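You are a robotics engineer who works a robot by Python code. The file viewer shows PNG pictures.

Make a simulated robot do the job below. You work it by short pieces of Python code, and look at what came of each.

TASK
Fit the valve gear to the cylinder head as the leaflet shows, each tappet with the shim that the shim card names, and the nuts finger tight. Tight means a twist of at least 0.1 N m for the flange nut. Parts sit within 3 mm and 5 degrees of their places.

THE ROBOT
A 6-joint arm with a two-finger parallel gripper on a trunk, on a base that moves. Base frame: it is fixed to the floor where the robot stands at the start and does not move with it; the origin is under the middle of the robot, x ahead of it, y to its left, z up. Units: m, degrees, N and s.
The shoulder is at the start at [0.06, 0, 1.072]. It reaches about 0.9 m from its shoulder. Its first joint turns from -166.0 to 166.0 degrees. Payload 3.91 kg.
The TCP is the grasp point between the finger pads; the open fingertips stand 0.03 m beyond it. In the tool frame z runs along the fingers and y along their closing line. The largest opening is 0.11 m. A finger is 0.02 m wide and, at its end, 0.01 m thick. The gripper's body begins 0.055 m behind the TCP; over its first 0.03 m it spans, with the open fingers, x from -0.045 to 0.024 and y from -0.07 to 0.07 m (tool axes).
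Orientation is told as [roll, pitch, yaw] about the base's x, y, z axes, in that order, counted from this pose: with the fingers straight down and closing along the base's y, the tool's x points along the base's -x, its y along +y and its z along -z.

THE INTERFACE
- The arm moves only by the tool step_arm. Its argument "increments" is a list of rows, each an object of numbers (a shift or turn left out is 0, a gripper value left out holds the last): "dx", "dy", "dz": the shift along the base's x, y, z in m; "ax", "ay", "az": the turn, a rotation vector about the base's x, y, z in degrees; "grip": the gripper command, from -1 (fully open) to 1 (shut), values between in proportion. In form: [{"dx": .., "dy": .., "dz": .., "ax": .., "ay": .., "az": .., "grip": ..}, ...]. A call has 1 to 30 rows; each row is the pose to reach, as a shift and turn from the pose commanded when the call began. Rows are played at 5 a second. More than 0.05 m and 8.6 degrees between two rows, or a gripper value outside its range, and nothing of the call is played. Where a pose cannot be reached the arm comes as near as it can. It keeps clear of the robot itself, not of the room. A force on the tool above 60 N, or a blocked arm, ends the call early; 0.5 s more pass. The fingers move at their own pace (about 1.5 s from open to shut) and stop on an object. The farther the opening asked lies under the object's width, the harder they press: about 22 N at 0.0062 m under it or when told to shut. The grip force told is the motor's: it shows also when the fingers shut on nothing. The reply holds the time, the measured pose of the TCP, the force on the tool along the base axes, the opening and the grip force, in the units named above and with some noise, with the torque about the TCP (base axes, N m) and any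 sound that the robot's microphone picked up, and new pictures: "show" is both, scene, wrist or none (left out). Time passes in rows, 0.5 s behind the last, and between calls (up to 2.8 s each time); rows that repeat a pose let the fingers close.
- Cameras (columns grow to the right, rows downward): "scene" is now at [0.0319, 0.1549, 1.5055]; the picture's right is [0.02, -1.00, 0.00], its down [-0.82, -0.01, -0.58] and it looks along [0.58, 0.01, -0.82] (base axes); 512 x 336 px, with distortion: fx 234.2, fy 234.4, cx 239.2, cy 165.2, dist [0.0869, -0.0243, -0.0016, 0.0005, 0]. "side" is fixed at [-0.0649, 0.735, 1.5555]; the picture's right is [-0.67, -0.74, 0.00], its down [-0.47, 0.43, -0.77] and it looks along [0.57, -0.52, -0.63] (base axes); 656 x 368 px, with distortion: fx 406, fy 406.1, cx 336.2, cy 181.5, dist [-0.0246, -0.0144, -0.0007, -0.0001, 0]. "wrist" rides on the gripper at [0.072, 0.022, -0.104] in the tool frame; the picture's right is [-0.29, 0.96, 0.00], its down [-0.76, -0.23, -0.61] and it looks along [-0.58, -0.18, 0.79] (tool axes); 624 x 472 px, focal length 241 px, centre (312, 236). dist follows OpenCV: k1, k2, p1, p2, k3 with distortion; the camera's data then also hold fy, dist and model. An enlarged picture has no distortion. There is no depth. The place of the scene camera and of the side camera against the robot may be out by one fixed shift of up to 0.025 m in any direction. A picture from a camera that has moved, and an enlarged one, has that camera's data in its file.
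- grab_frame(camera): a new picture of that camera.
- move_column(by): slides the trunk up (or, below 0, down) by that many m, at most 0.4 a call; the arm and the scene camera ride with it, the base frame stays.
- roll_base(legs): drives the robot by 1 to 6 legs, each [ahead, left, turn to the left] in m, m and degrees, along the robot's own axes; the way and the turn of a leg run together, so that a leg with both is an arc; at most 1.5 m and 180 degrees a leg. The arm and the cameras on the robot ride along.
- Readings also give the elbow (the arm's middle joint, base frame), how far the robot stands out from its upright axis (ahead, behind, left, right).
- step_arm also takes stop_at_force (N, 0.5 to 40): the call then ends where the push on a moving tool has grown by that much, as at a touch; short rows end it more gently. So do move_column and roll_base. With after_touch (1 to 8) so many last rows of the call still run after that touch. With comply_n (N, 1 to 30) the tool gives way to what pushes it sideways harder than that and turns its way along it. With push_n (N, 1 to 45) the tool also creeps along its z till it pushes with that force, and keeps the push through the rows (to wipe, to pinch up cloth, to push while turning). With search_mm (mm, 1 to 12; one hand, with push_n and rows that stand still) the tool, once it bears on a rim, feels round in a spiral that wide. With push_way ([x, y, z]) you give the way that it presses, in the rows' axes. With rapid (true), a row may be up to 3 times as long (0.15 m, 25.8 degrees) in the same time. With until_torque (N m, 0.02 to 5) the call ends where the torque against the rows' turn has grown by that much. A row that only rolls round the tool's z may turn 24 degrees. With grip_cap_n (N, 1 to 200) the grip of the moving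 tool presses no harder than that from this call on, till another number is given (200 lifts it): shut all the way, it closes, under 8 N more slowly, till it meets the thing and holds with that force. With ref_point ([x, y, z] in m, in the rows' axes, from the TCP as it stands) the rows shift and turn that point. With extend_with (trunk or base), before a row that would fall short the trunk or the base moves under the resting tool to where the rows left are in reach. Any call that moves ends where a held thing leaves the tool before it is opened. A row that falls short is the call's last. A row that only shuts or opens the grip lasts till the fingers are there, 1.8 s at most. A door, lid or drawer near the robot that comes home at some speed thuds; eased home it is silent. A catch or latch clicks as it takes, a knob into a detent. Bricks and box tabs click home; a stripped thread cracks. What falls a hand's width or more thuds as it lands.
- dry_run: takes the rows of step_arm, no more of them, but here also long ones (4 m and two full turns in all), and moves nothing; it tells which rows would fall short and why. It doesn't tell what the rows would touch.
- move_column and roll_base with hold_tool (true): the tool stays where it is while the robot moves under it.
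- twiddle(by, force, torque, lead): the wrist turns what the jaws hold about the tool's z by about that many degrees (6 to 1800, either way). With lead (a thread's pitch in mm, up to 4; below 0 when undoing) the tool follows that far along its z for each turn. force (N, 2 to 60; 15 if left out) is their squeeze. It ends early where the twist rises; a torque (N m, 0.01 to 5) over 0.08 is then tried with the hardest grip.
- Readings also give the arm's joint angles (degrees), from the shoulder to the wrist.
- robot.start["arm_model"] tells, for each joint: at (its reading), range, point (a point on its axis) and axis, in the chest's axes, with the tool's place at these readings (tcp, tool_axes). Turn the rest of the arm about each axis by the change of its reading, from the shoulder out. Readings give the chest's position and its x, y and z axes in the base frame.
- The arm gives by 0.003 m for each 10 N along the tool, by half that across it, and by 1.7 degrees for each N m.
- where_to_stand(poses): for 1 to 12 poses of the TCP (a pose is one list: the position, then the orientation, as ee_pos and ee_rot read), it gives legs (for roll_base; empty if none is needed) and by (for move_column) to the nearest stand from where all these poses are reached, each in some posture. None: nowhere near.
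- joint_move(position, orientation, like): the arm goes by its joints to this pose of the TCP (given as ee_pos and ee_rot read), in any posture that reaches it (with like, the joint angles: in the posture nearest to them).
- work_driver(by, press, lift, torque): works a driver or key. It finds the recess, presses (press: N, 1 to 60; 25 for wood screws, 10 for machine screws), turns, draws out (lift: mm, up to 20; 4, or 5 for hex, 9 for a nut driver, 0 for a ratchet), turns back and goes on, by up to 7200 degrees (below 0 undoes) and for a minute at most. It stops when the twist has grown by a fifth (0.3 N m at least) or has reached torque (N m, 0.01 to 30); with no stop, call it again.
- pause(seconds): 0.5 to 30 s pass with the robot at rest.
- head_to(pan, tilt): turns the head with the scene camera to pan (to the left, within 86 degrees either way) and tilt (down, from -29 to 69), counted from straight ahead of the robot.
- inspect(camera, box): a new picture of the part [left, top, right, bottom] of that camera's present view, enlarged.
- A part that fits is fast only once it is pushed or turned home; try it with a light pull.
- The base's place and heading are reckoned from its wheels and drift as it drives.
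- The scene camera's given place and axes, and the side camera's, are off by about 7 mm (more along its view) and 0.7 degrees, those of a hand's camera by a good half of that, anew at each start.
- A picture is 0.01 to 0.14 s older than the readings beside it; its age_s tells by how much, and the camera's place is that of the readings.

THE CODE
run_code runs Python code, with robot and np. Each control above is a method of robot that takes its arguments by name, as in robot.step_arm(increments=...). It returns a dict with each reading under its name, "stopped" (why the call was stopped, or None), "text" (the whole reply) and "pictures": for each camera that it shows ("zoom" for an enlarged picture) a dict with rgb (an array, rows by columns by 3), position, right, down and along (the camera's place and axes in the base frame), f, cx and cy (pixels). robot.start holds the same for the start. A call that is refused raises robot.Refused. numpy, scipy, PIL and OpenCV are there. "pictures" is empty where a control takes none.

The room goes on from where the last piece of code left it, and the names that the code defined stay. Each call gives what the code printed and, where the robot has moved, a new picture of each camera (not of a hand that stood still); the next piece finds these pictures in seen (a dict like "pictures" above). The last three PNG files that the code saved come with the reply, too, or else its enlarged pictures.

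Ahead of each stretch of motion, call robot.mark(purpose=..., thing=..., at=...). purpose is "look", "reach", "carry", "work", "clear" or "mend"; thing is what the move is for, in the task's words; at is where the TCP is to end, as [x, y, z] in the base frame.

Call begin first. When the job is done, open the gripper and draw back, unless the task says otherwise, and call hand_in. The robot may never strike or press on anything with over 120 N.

Request:
begin()

```text
The code runs in /workdir/runs/start0.
time_s: 0.0
ee_pos: [0.3499, -0.0755, 1.1991]
ee_rot: [0.0, 0.0, 0.0]
ft_force: [0.2, 0.1, -0.6]
moment: [-0.01, 0.0, 0.01]
opening: 0.11
grasp_force: 0.0
joint angles: [14.6, -1.2, 0.0, 91.4, 0.0, 89.9, -14.6]
elbow: [0.0217, 0.0067, 1.4345]
trunk travel left (down, up): [-0.512, 0.078]
robot x, y, heading: [0.0032, -0.0004, -0.0]
stands out: [0.396, 0.296, 0.296, 0.296]
chest position: [0.0004, 0.001, 1.0718]
chest axes: [[1.0, 0.0, -0.0001], [0.0, 1.0, -0.0004], [0.0001, 0.0004, 1.0]]
head pan, tilt: [1.0, 54.6]
at 0 s; pictures: scene, wrist, side
```

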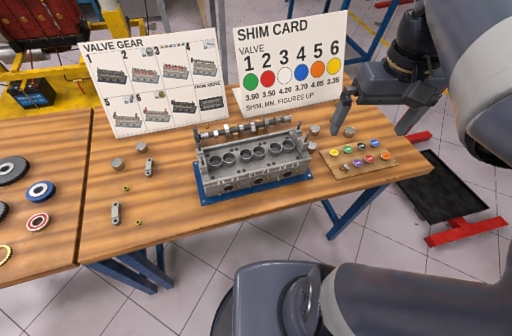

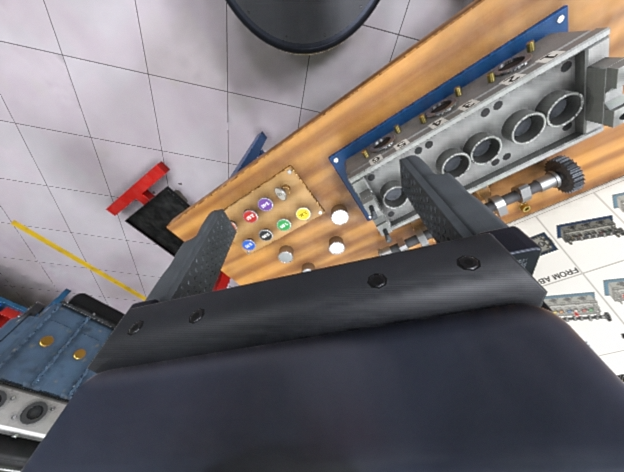

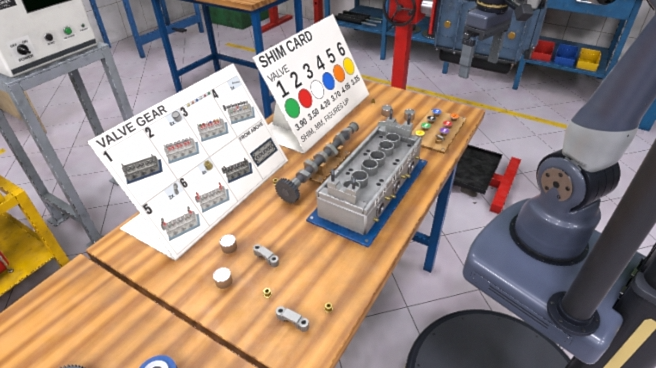

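```python
from PIL import Image
import os
print(robot.start.keys())
print(robot.start['arm_model'])
def save(p,name,scale=1):
    im=Image.fromarray(np.asarray(p['rgb']).astype(np.uint8))
    if scale!=1: im=im.resize((int(im.width*scale),int(im.height*scale)),Image.LANCZOS)
    im.save(name)
r=robot.inspect(camera='scene',box=[70,25,235,145]); print(r['text']); p=r['pictures']['zoom']; print({k:v for k,v in p.items() if k!='rgb'},p['rgb'].shape); save(p,'a.png')
r=robot.inspect(camera='scene',box=[225,5,360,125]); save(r['pictures']['zoom'],'b.png')
r=robot.inspect(camera='side',box=[80,55,295,265]); save(r['pictures']['zoom'],'c.png')
```

```text
dict_keys(['stopped', 'text', 'time_s', 'ee_pos', 'ee_rot', 'ft_force', 'moment', 'opening', 'grasp_force', 'joint angles', 'elbow', 'trunk travel left (down, up)', 'robot x, y, heading', 'stands out', 'chest position', 'chest axes', 'head pan, tilt', 'pictures', 'arm_model'])
{'at': [14.62, -1.24, 0.0, 91.39, 0.0, 89.85, -14.62], 'range': [[-164.0, 164.0], [-84.0, 118.0], [0.0, 0.0], [2.0, 152.0], [-164.0, 164.0], [-115.0, 115.0], [-172.0, 172.0]], 'point': [[0.0599, -0.0003, -0.1655], [0.0599, -0.0004, 0.0002], [0.0576, 0.0002, 0.1093], [0.0232, 0.0091, 0.3634], [0.1272, -0.0181, 0.3332], [0.3483, -0.0757, 0.3326], [0.3483, -0.0757, 0.2626]], 'axis': [[0.0001, 0.0004, -1.0], [0.2524, 0.9676, 0.0004], [0.0, 0.0, 0.0], [0.2524, 0.9676, 0.0004], [0.9676, -0.2524, -0.0026], [0.2524, 0.9676, 0.0003], [0.0001, 0.0003, -1.0]], 'slides': [False, False, False, False, False, False, False], 'tcp': [0.3483, -0.0757, 0.1276], 'tool_axes': [[-1.0, 0.0, -0.0001], [0.0, 1.0, 0.0003], [0.0001, 0.0003, -1.0]]}
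2.85 times; it has an f, cx and cy of its own
{'position': array([0.0319, 0.1549, 1.5055]), 'right': array([ 1.670e-02, -9.999e-01,  4.000e-04]), 'down': array([-0.8152, -0.0138, -0.579 ]), 'along': array([ 0.5789,  0.0094, -0.8153]), 'f': 667.7, 'cx': 494.5, 'cy': 387.7, 'age_s': 0.034} (333, 512, 3)
at 0 s; pictures: a.png, b.png, c.png
```

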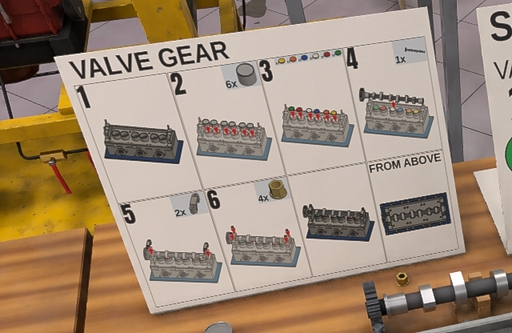

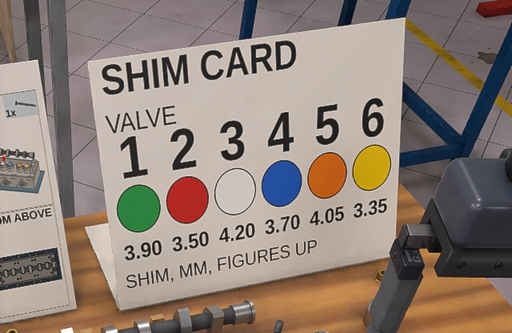

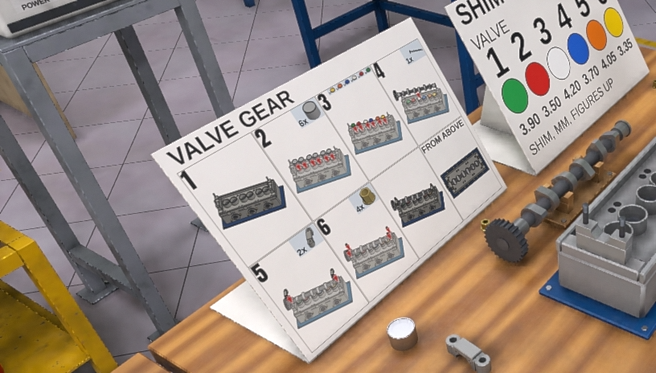

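```python
def zoom(cam,box):
    r=robot.inspect(camera=cam,box=[int(b) for b in box]); return r['pictures']['zoom']
def montage(ps,name,cols=2,scale=1):
    ims=[Image.fromarray(np.asarray(p['rgb'] if isinstance(p,dict) else p).astype(np.uint8)) for p in ps]
    w=max(i.width for i in ims);h=max(i.height for i in ims)
    rows=(len(ims)+cols-1)//cols
    M=Image.new('RGB',(w*cols,h*rows))
    for k,i in enumerate(ims): M.paste(i,((k%cols)*w,(k//cols)*h))
    if scale!=1: M=M.resize((int(M.width*scale),int(M.height*scale)),Image.LANCZOS)
    M.save(name)
ps=[zoom('scene',b) for b in ([88,46,148,90],[118,42,178,86],[150,38,222,86],[100,86,165,134],[130,84,195,128],[165,80,230,124])]
montage(ps[:4],'a.png',2,1.5); montage(ps[4:],'b.png',2,1.5)
ps=[zoom('side',b) for b in ([110,130,190,200],[150,100,230,170],[190,75,270,145],[140,180,230,250],[180,155,260,215],[215,130,290,195])]
montage(ps,'c.png',2,1.2)
```

```text
at 0 s; pictures: a.png, b.png, c.png
```

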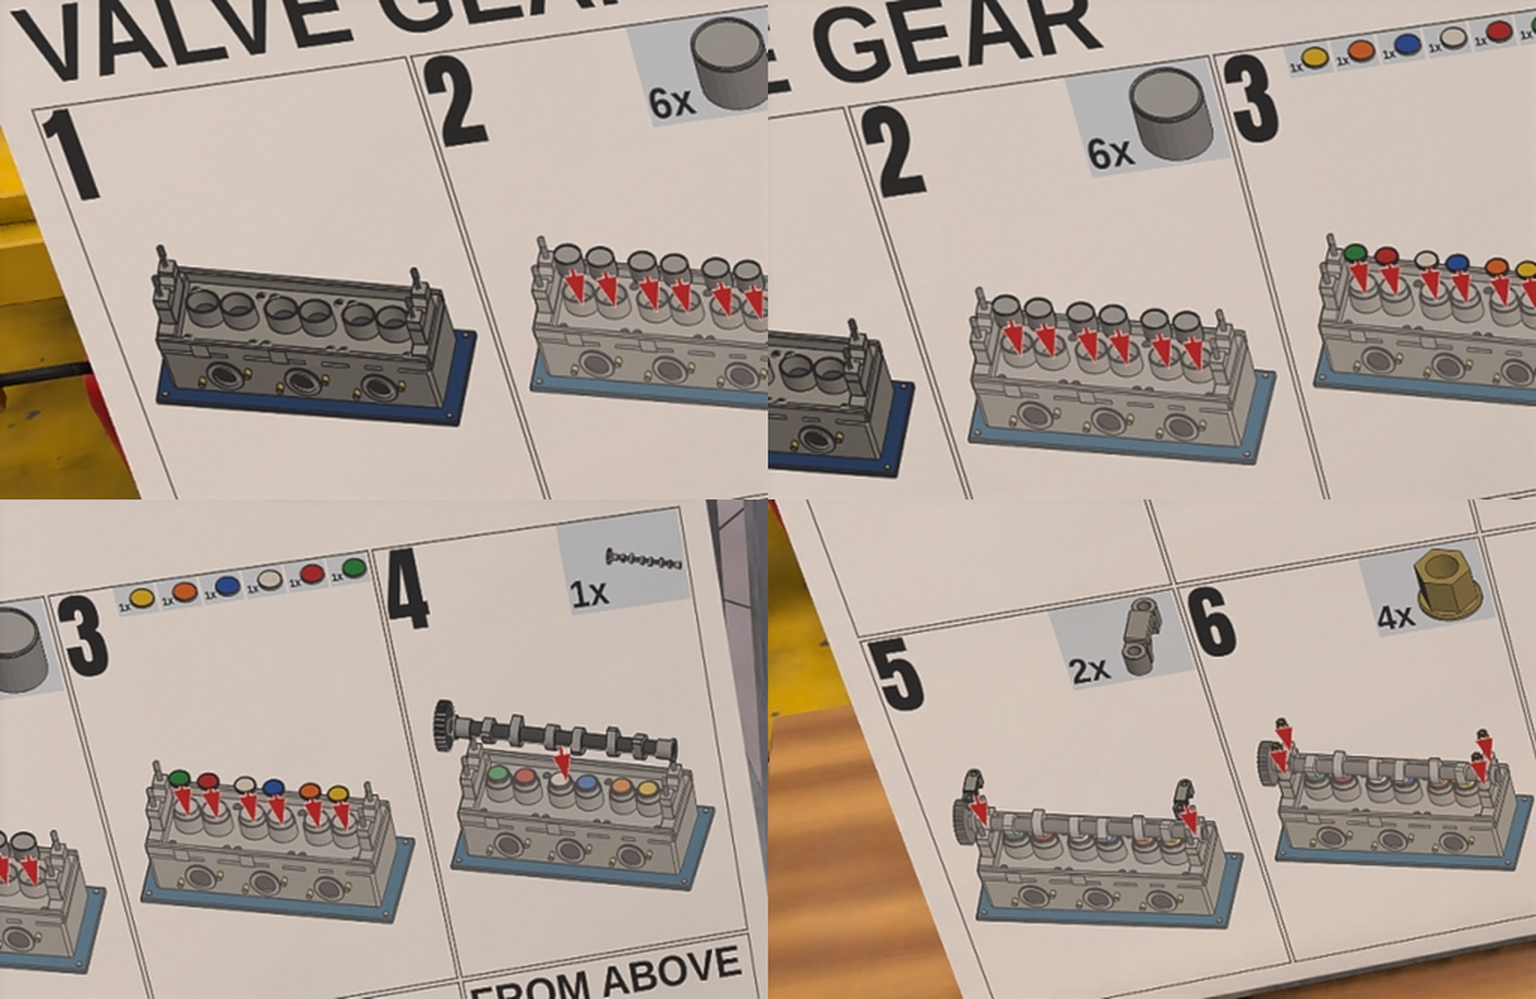

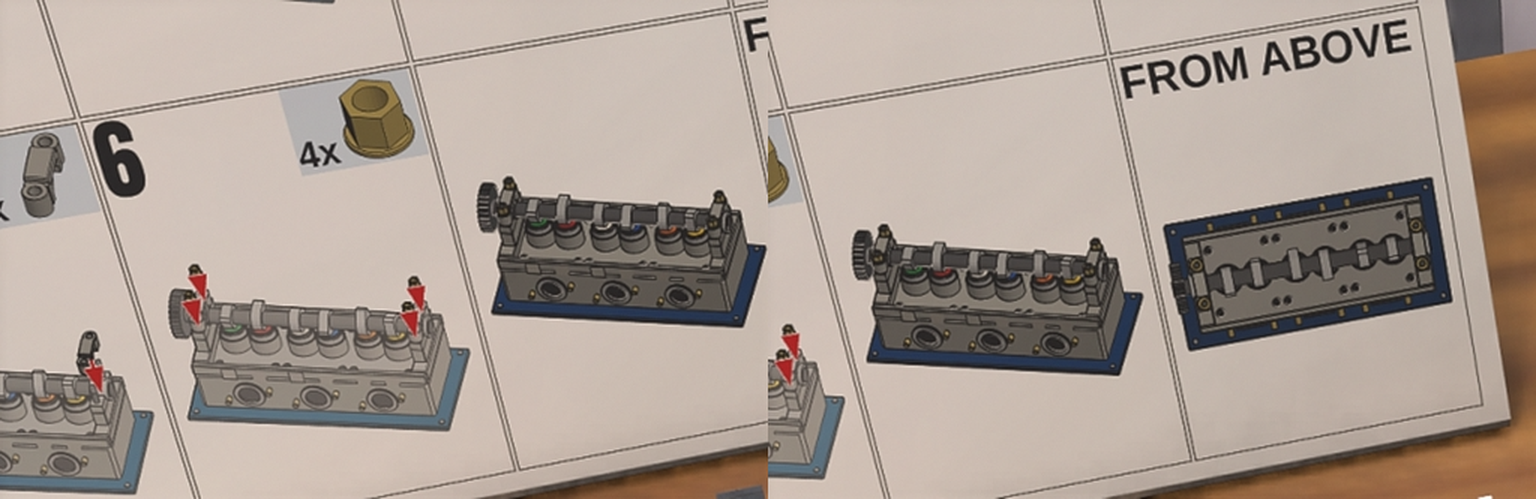

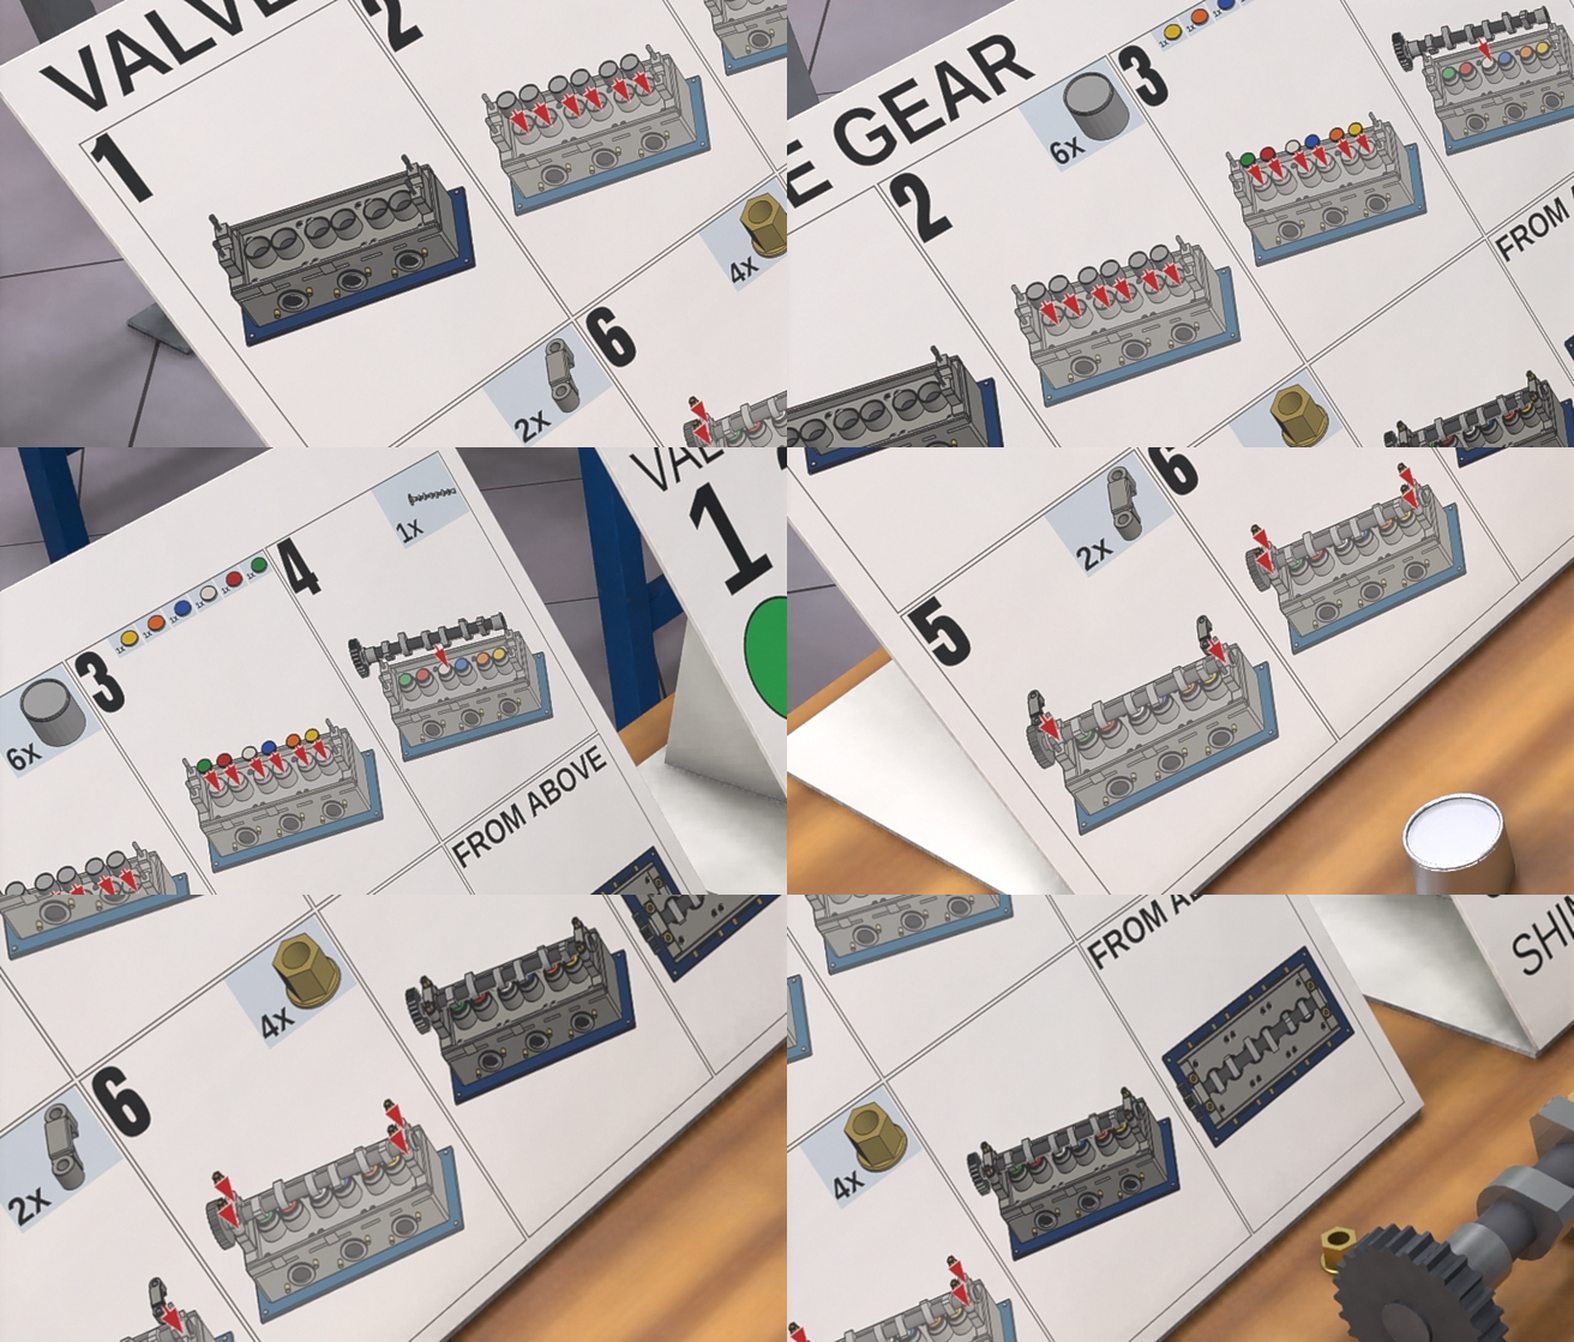

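```python
ps=[zoom('scene',b) for b in ([185,110,270,210],[245,105,330,190],[300,115,400,190],[95,135,180,235])]
montage(ps,'a.png',2,1.5)
ps=[zoom('side',b) for b in ([270,150,400,250],[330,100,440,180],[380,90,480,165],[200,220,345,340])]
montage(ps,'b.png',2,1.3)
ps=[zoom('wrist',b) for b in ([215,155,360,280],[330,100,480,250],[440,30,620,180],[430,130,600,250])]
montage(ps,'c.png',2,1.3)
```

```text
at 0 s; pictures: a.png, b.png, c.png
```

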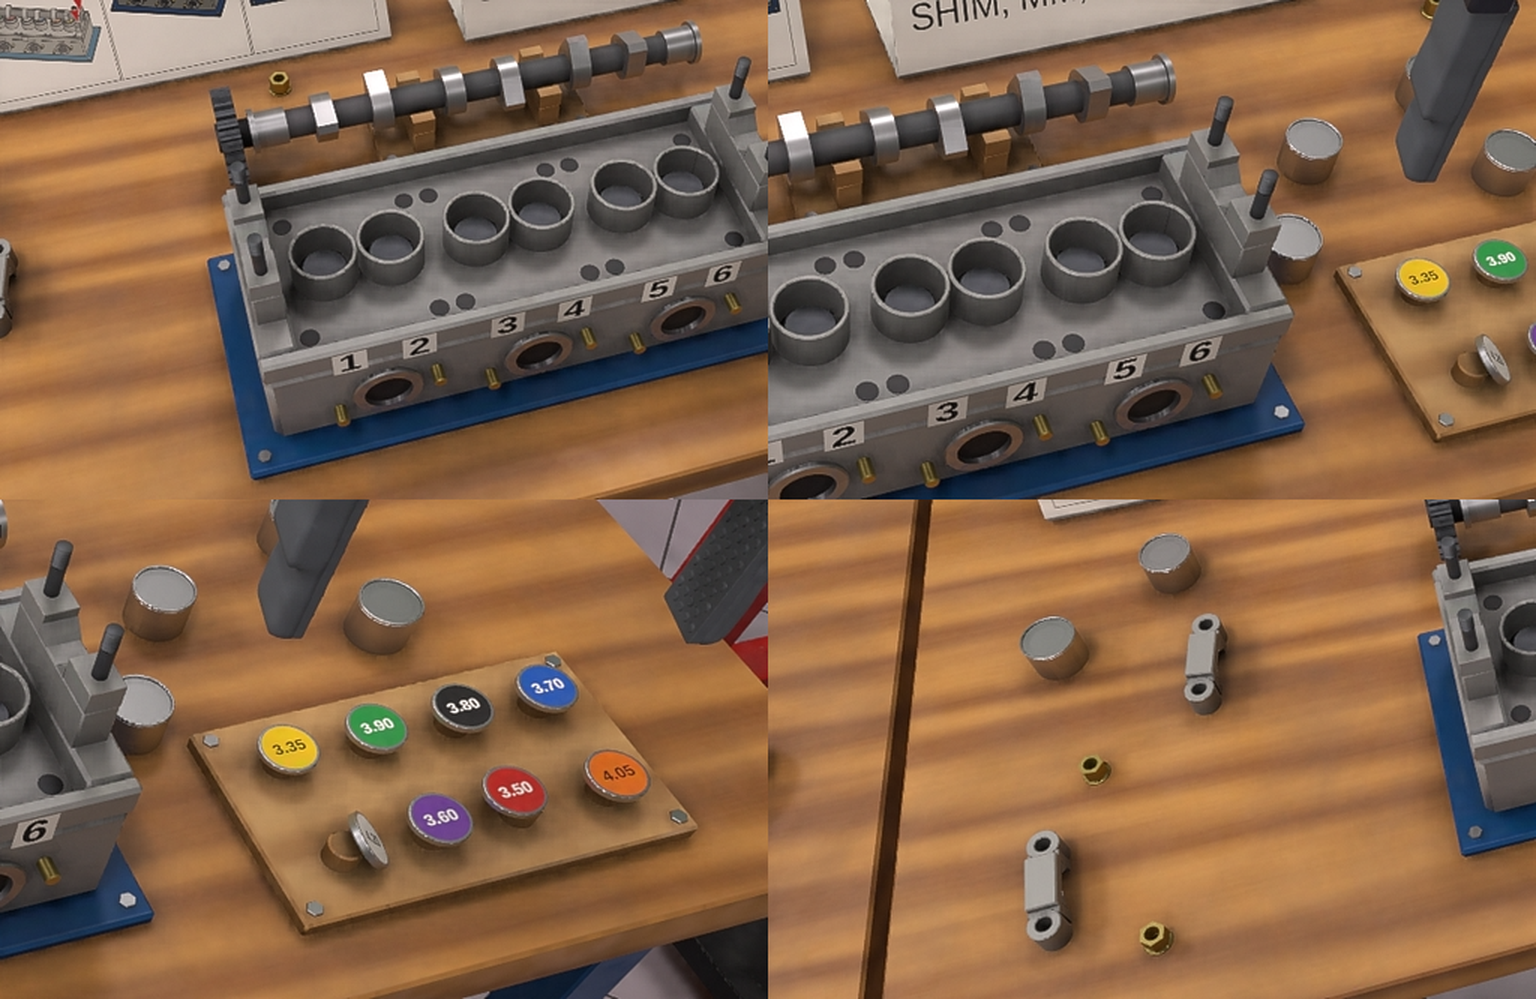

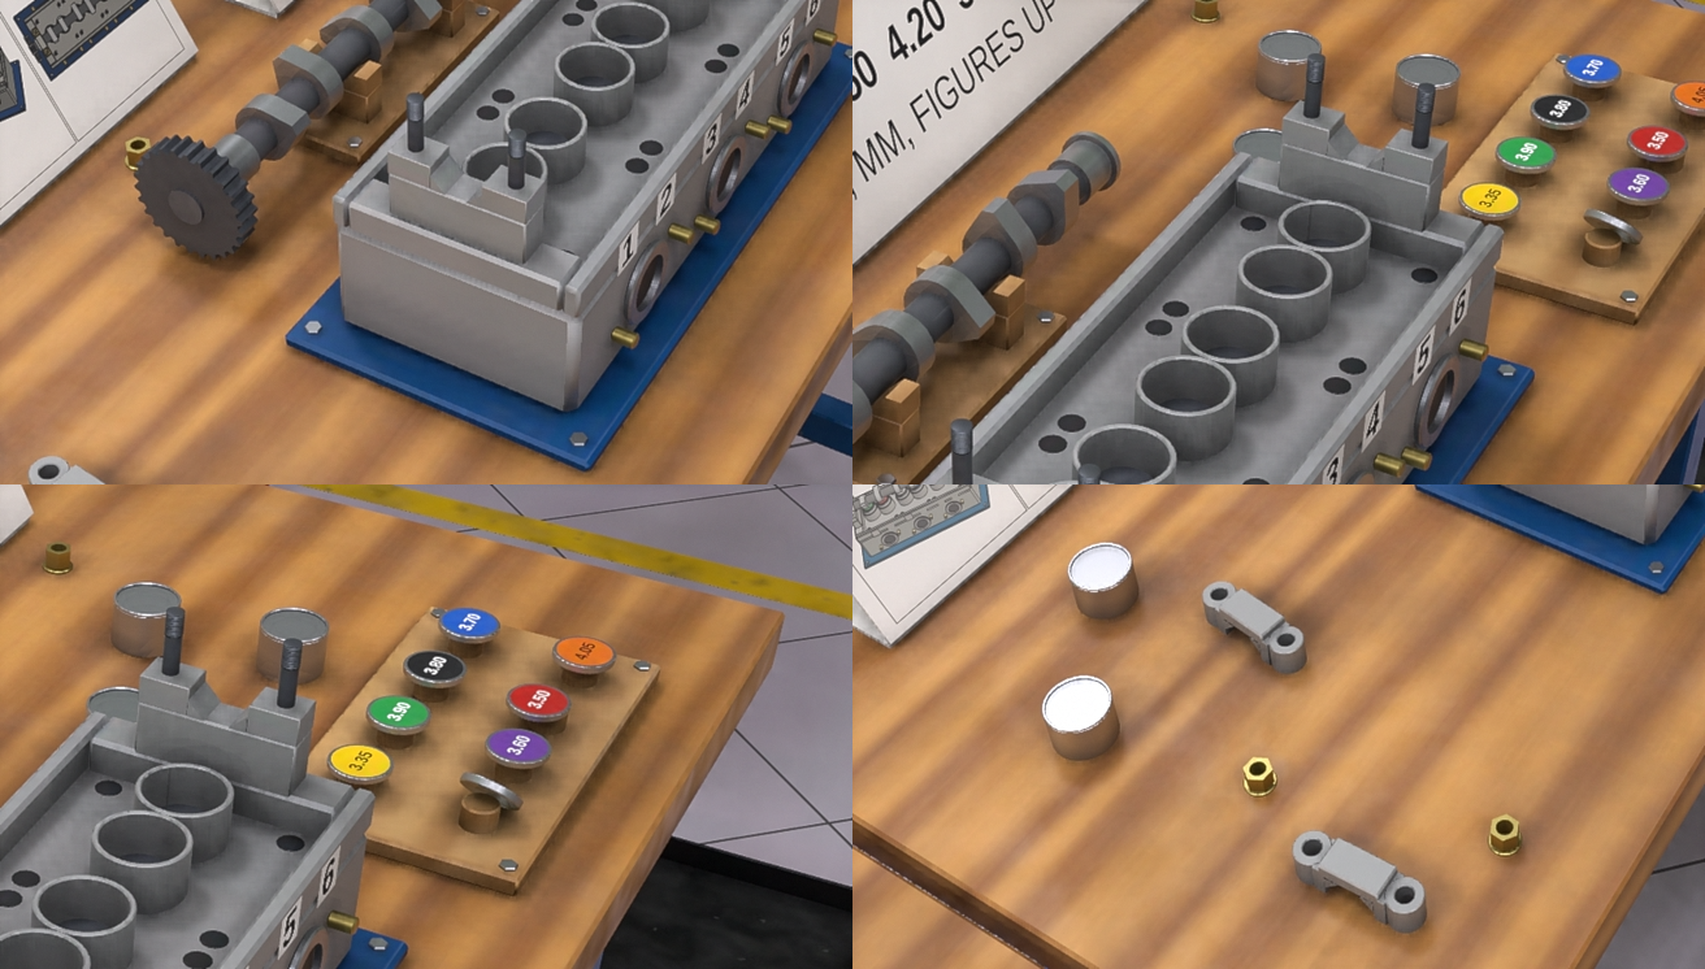

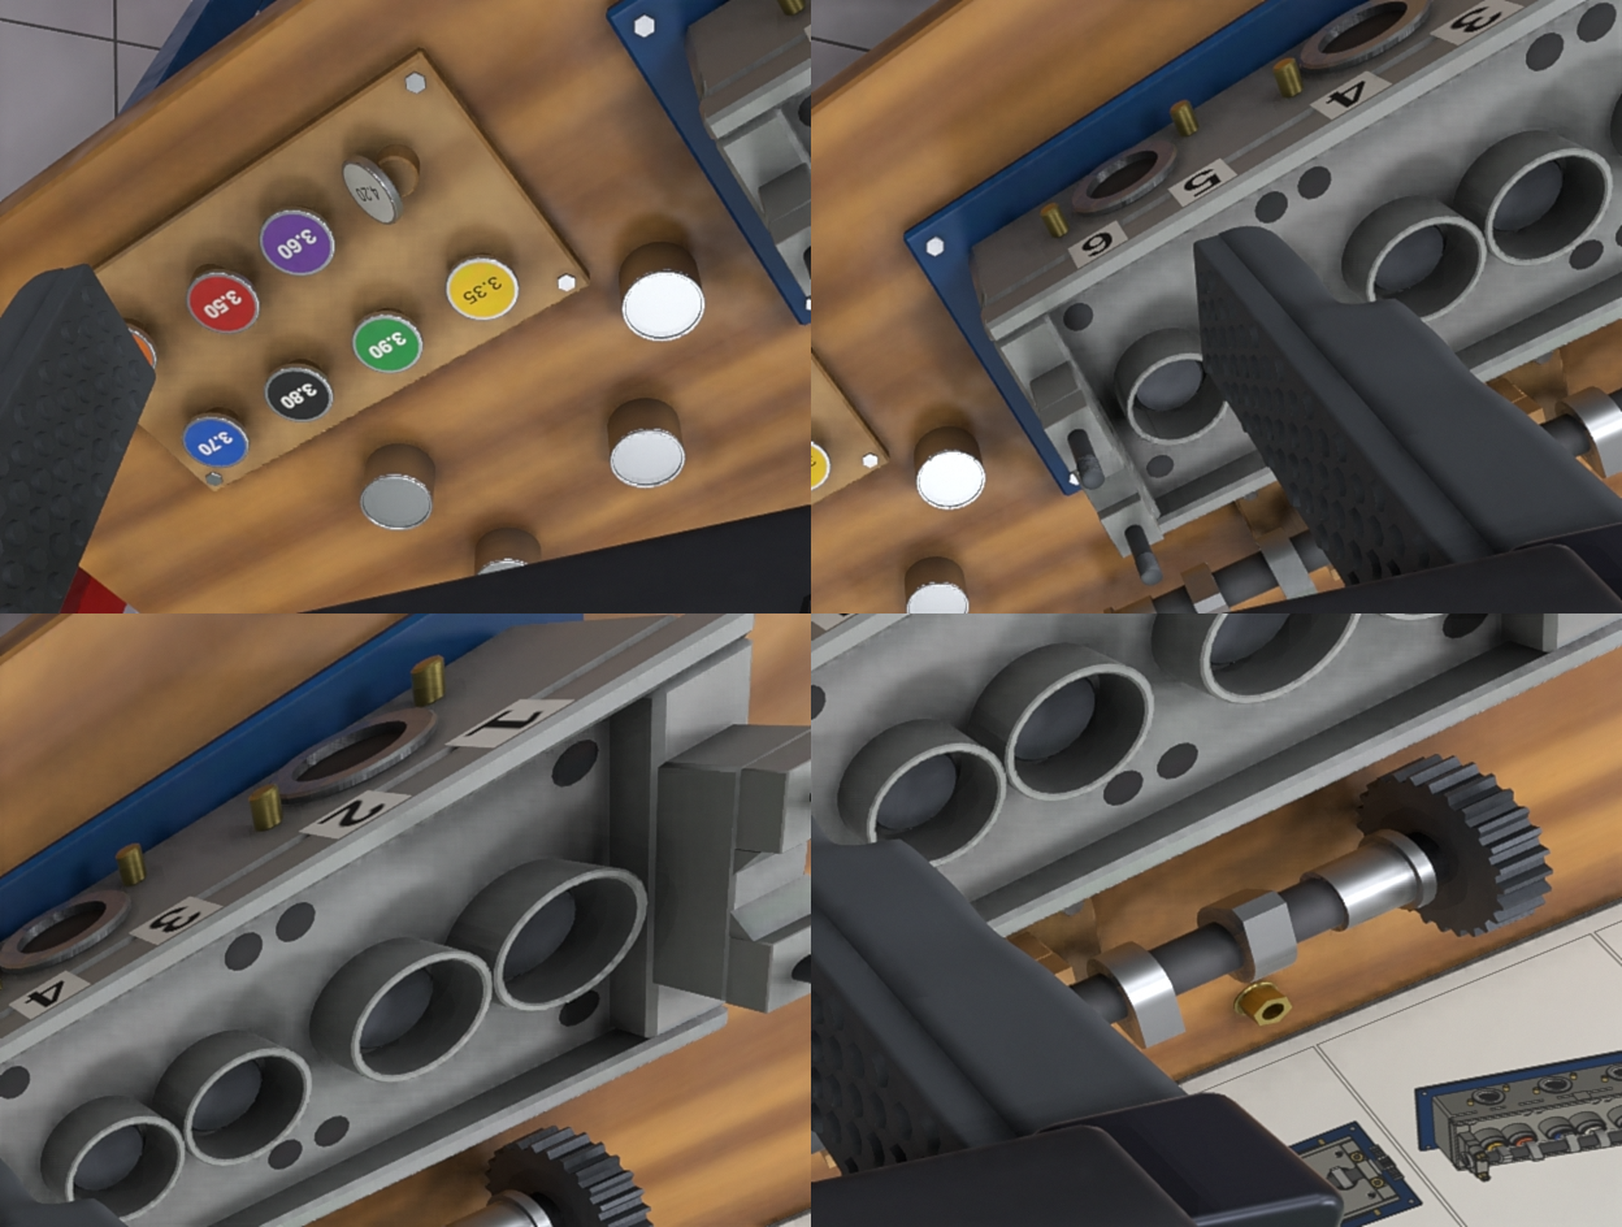

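```python
import cv2, pickle
from scipy.spatial.transform import Rotation as Rot
from scipy.optimize import least_squares
for k,v in robot.start['pictures'].items(): print(k,{a:b for a,b in v.items() if a!='rgb'})
DB={}
def Z(name,cam,c,s=6):
    W,H={'scene':(512,336),'side':(656,368),'wrist':(624,472)}[cam]
    w,h=W/s,H/s
    l=min(max(c[0]-w/2,0),W-w); t=min(max(c[1]-h/2,0),H-h)
    r=robot.inspect(camera=cam,box=[int(round(l)),int(round(t)),int(round(l+w)),int(round(t+h))])
    p=r['pictures']['zoom']; p['cam']=cam
    for k in ('ee_pos','ee_rot','opening'): p[k]=r.get(k)
    DB[name]=p; return p
p=Z('s_w','scene',(345,168)); q=Z('d_w','side',(440,135)); w=Z('w_w','wrist',(285,195))
print(p['ee_pos'],p['f'],q['f'],w['f'],p['rgb'].shape,q['rgb'].shape,w['rgb'].shape)
save(p,'a.png',2);save(q,'b.png',2);save(w,'c.png',2)
```

```text
scene {'position': array([0.0319, 0.1549, 1.5055]), 'right': array([ 1.670e-02, -9.999e-01,  4.000e-04]), 'down': array([-0.8152, -0.0138, -0.579 ]), 'along': array([ 0.5789,  0.0094, -0.8153]), 'f': 234.2, 'cx': 239.2, 'cy': 165.2, 'fy': 234.4, 'dist': array([ 0.0869, -0.0243, -0.0016,  0.0005,  0.    ]), 'model': 'radial', 'age_s': 0.034}
wrist {'position': array([ 0.2766, -0.0513,  1.3026]), 'right': array([2.913e-01, 9.567e-01, 9.000e-04]), 'down': array([ 0.7598, -0.232 ,  0.6073]), 'along': array([ 0.5811, -0.1763, -0.7945]), 'f': 240.9, 'cx': 312.0, 'cy': 236.0, 'age_s': 0.019}
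side {'position': array([-0.0649,  0.735 ,  1.5555]), 'right': array([-0.674 , -0.7387,  0.    ]), 'down': array([-0.4683,  0.4273, -0.7734]), 'along': array([ 0.5713, -0.5213, -0.6339]), 'f': 406.0, 'cx': 336.2, 'cy': 181.5, 'fy': 406.1, 'dist': array([-0.0246, -0.0144, -0.0007, -0.0001,  0.    ]), 'model': 'radial', 'age_s': 0.033}
None 1401.8 2404.7 1445.1 (333, 512, 3) (373, 656, 3) (472, 624, 3)
at 0 s; pictures: a.png, b.png, c.png
```

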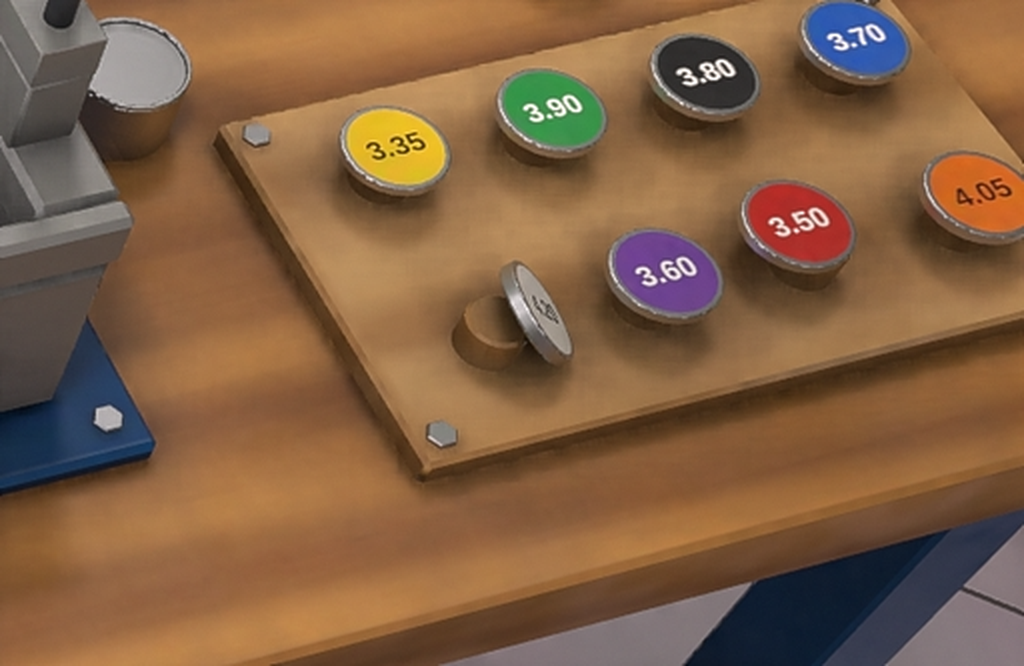

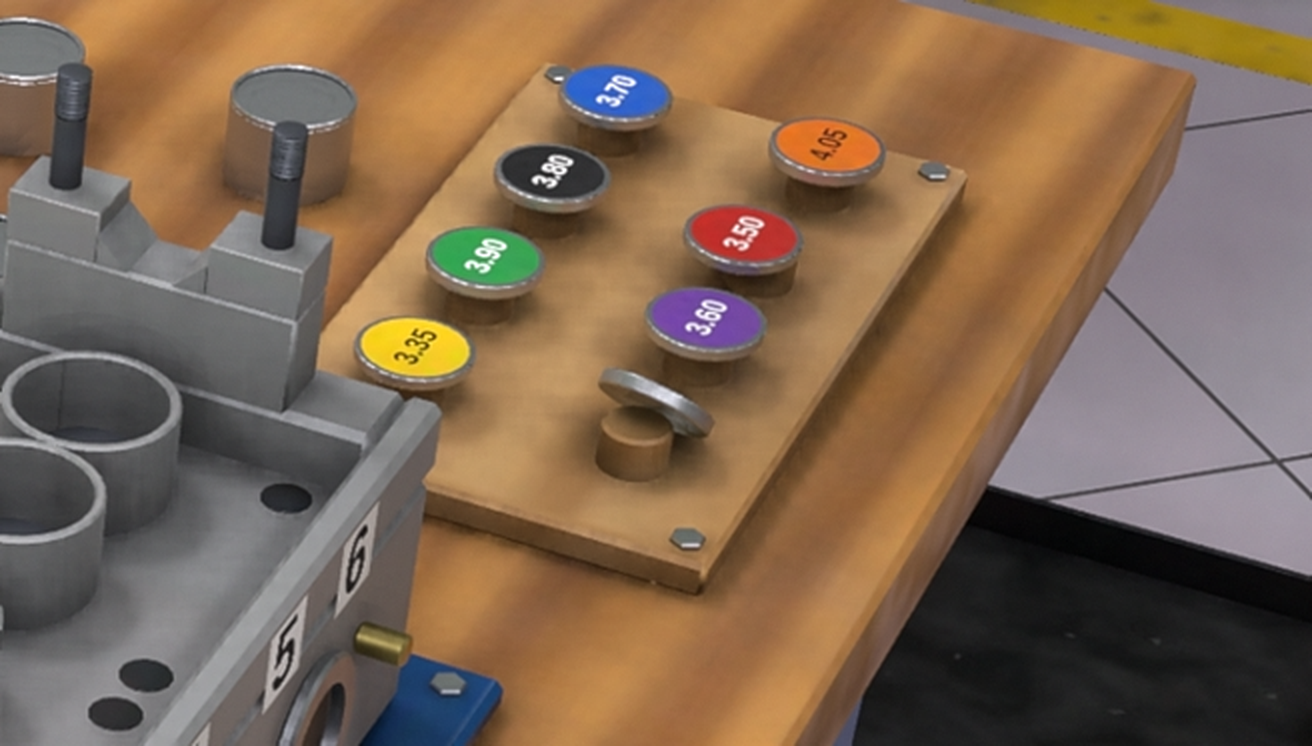

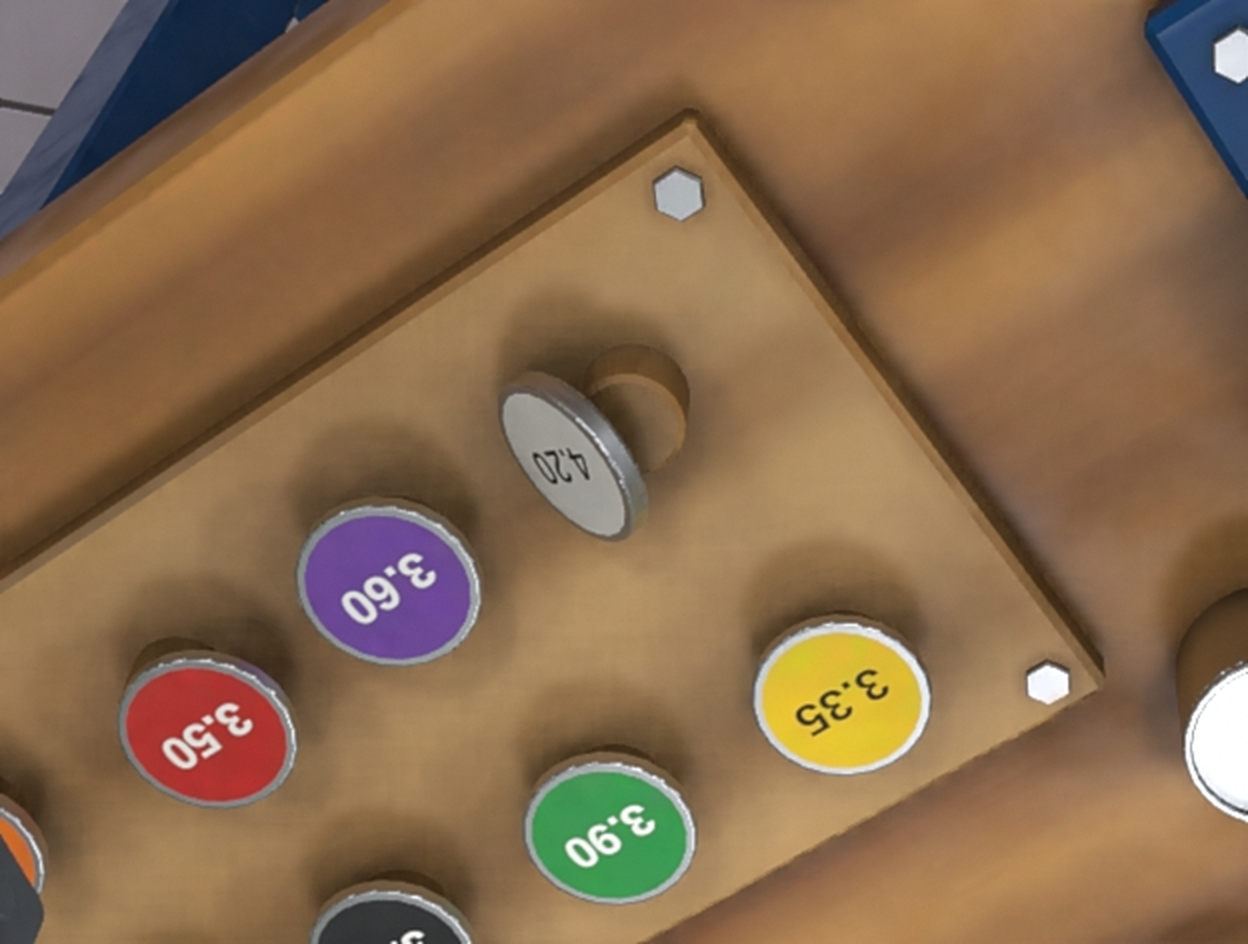

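```python
a=Z('s_hl','scene',(225,160),6); b=Z('s_hl2','scene',(225,190),6); c=Z('s_hr','scene',(290,145),6); d=Z('s_r','scene',(355,140),6)
montage([a,b,c,d],'a.png',2,2)
a=Z('d_hl','side',(345,190),6); b=Z('d_hl2','side',(350,225),6); c=Z('d_hm','side',(375,160),6); d=Z('d_hr','side',(390,120),6)
montage([a,b,c,d],'b.png',2,1.5)
a=Z('w_1','wrist',(560,60),6); b=Z('w_2','wrist',(535,125),6); c=Z('w_3','wrist',(465,150),6); d=Z('w_4','wrist',(370,200),6)
montage([a,b,c,d],'c.png',2,1.5)
```

```text
at 0 s; pictures: b.png, c.png
```

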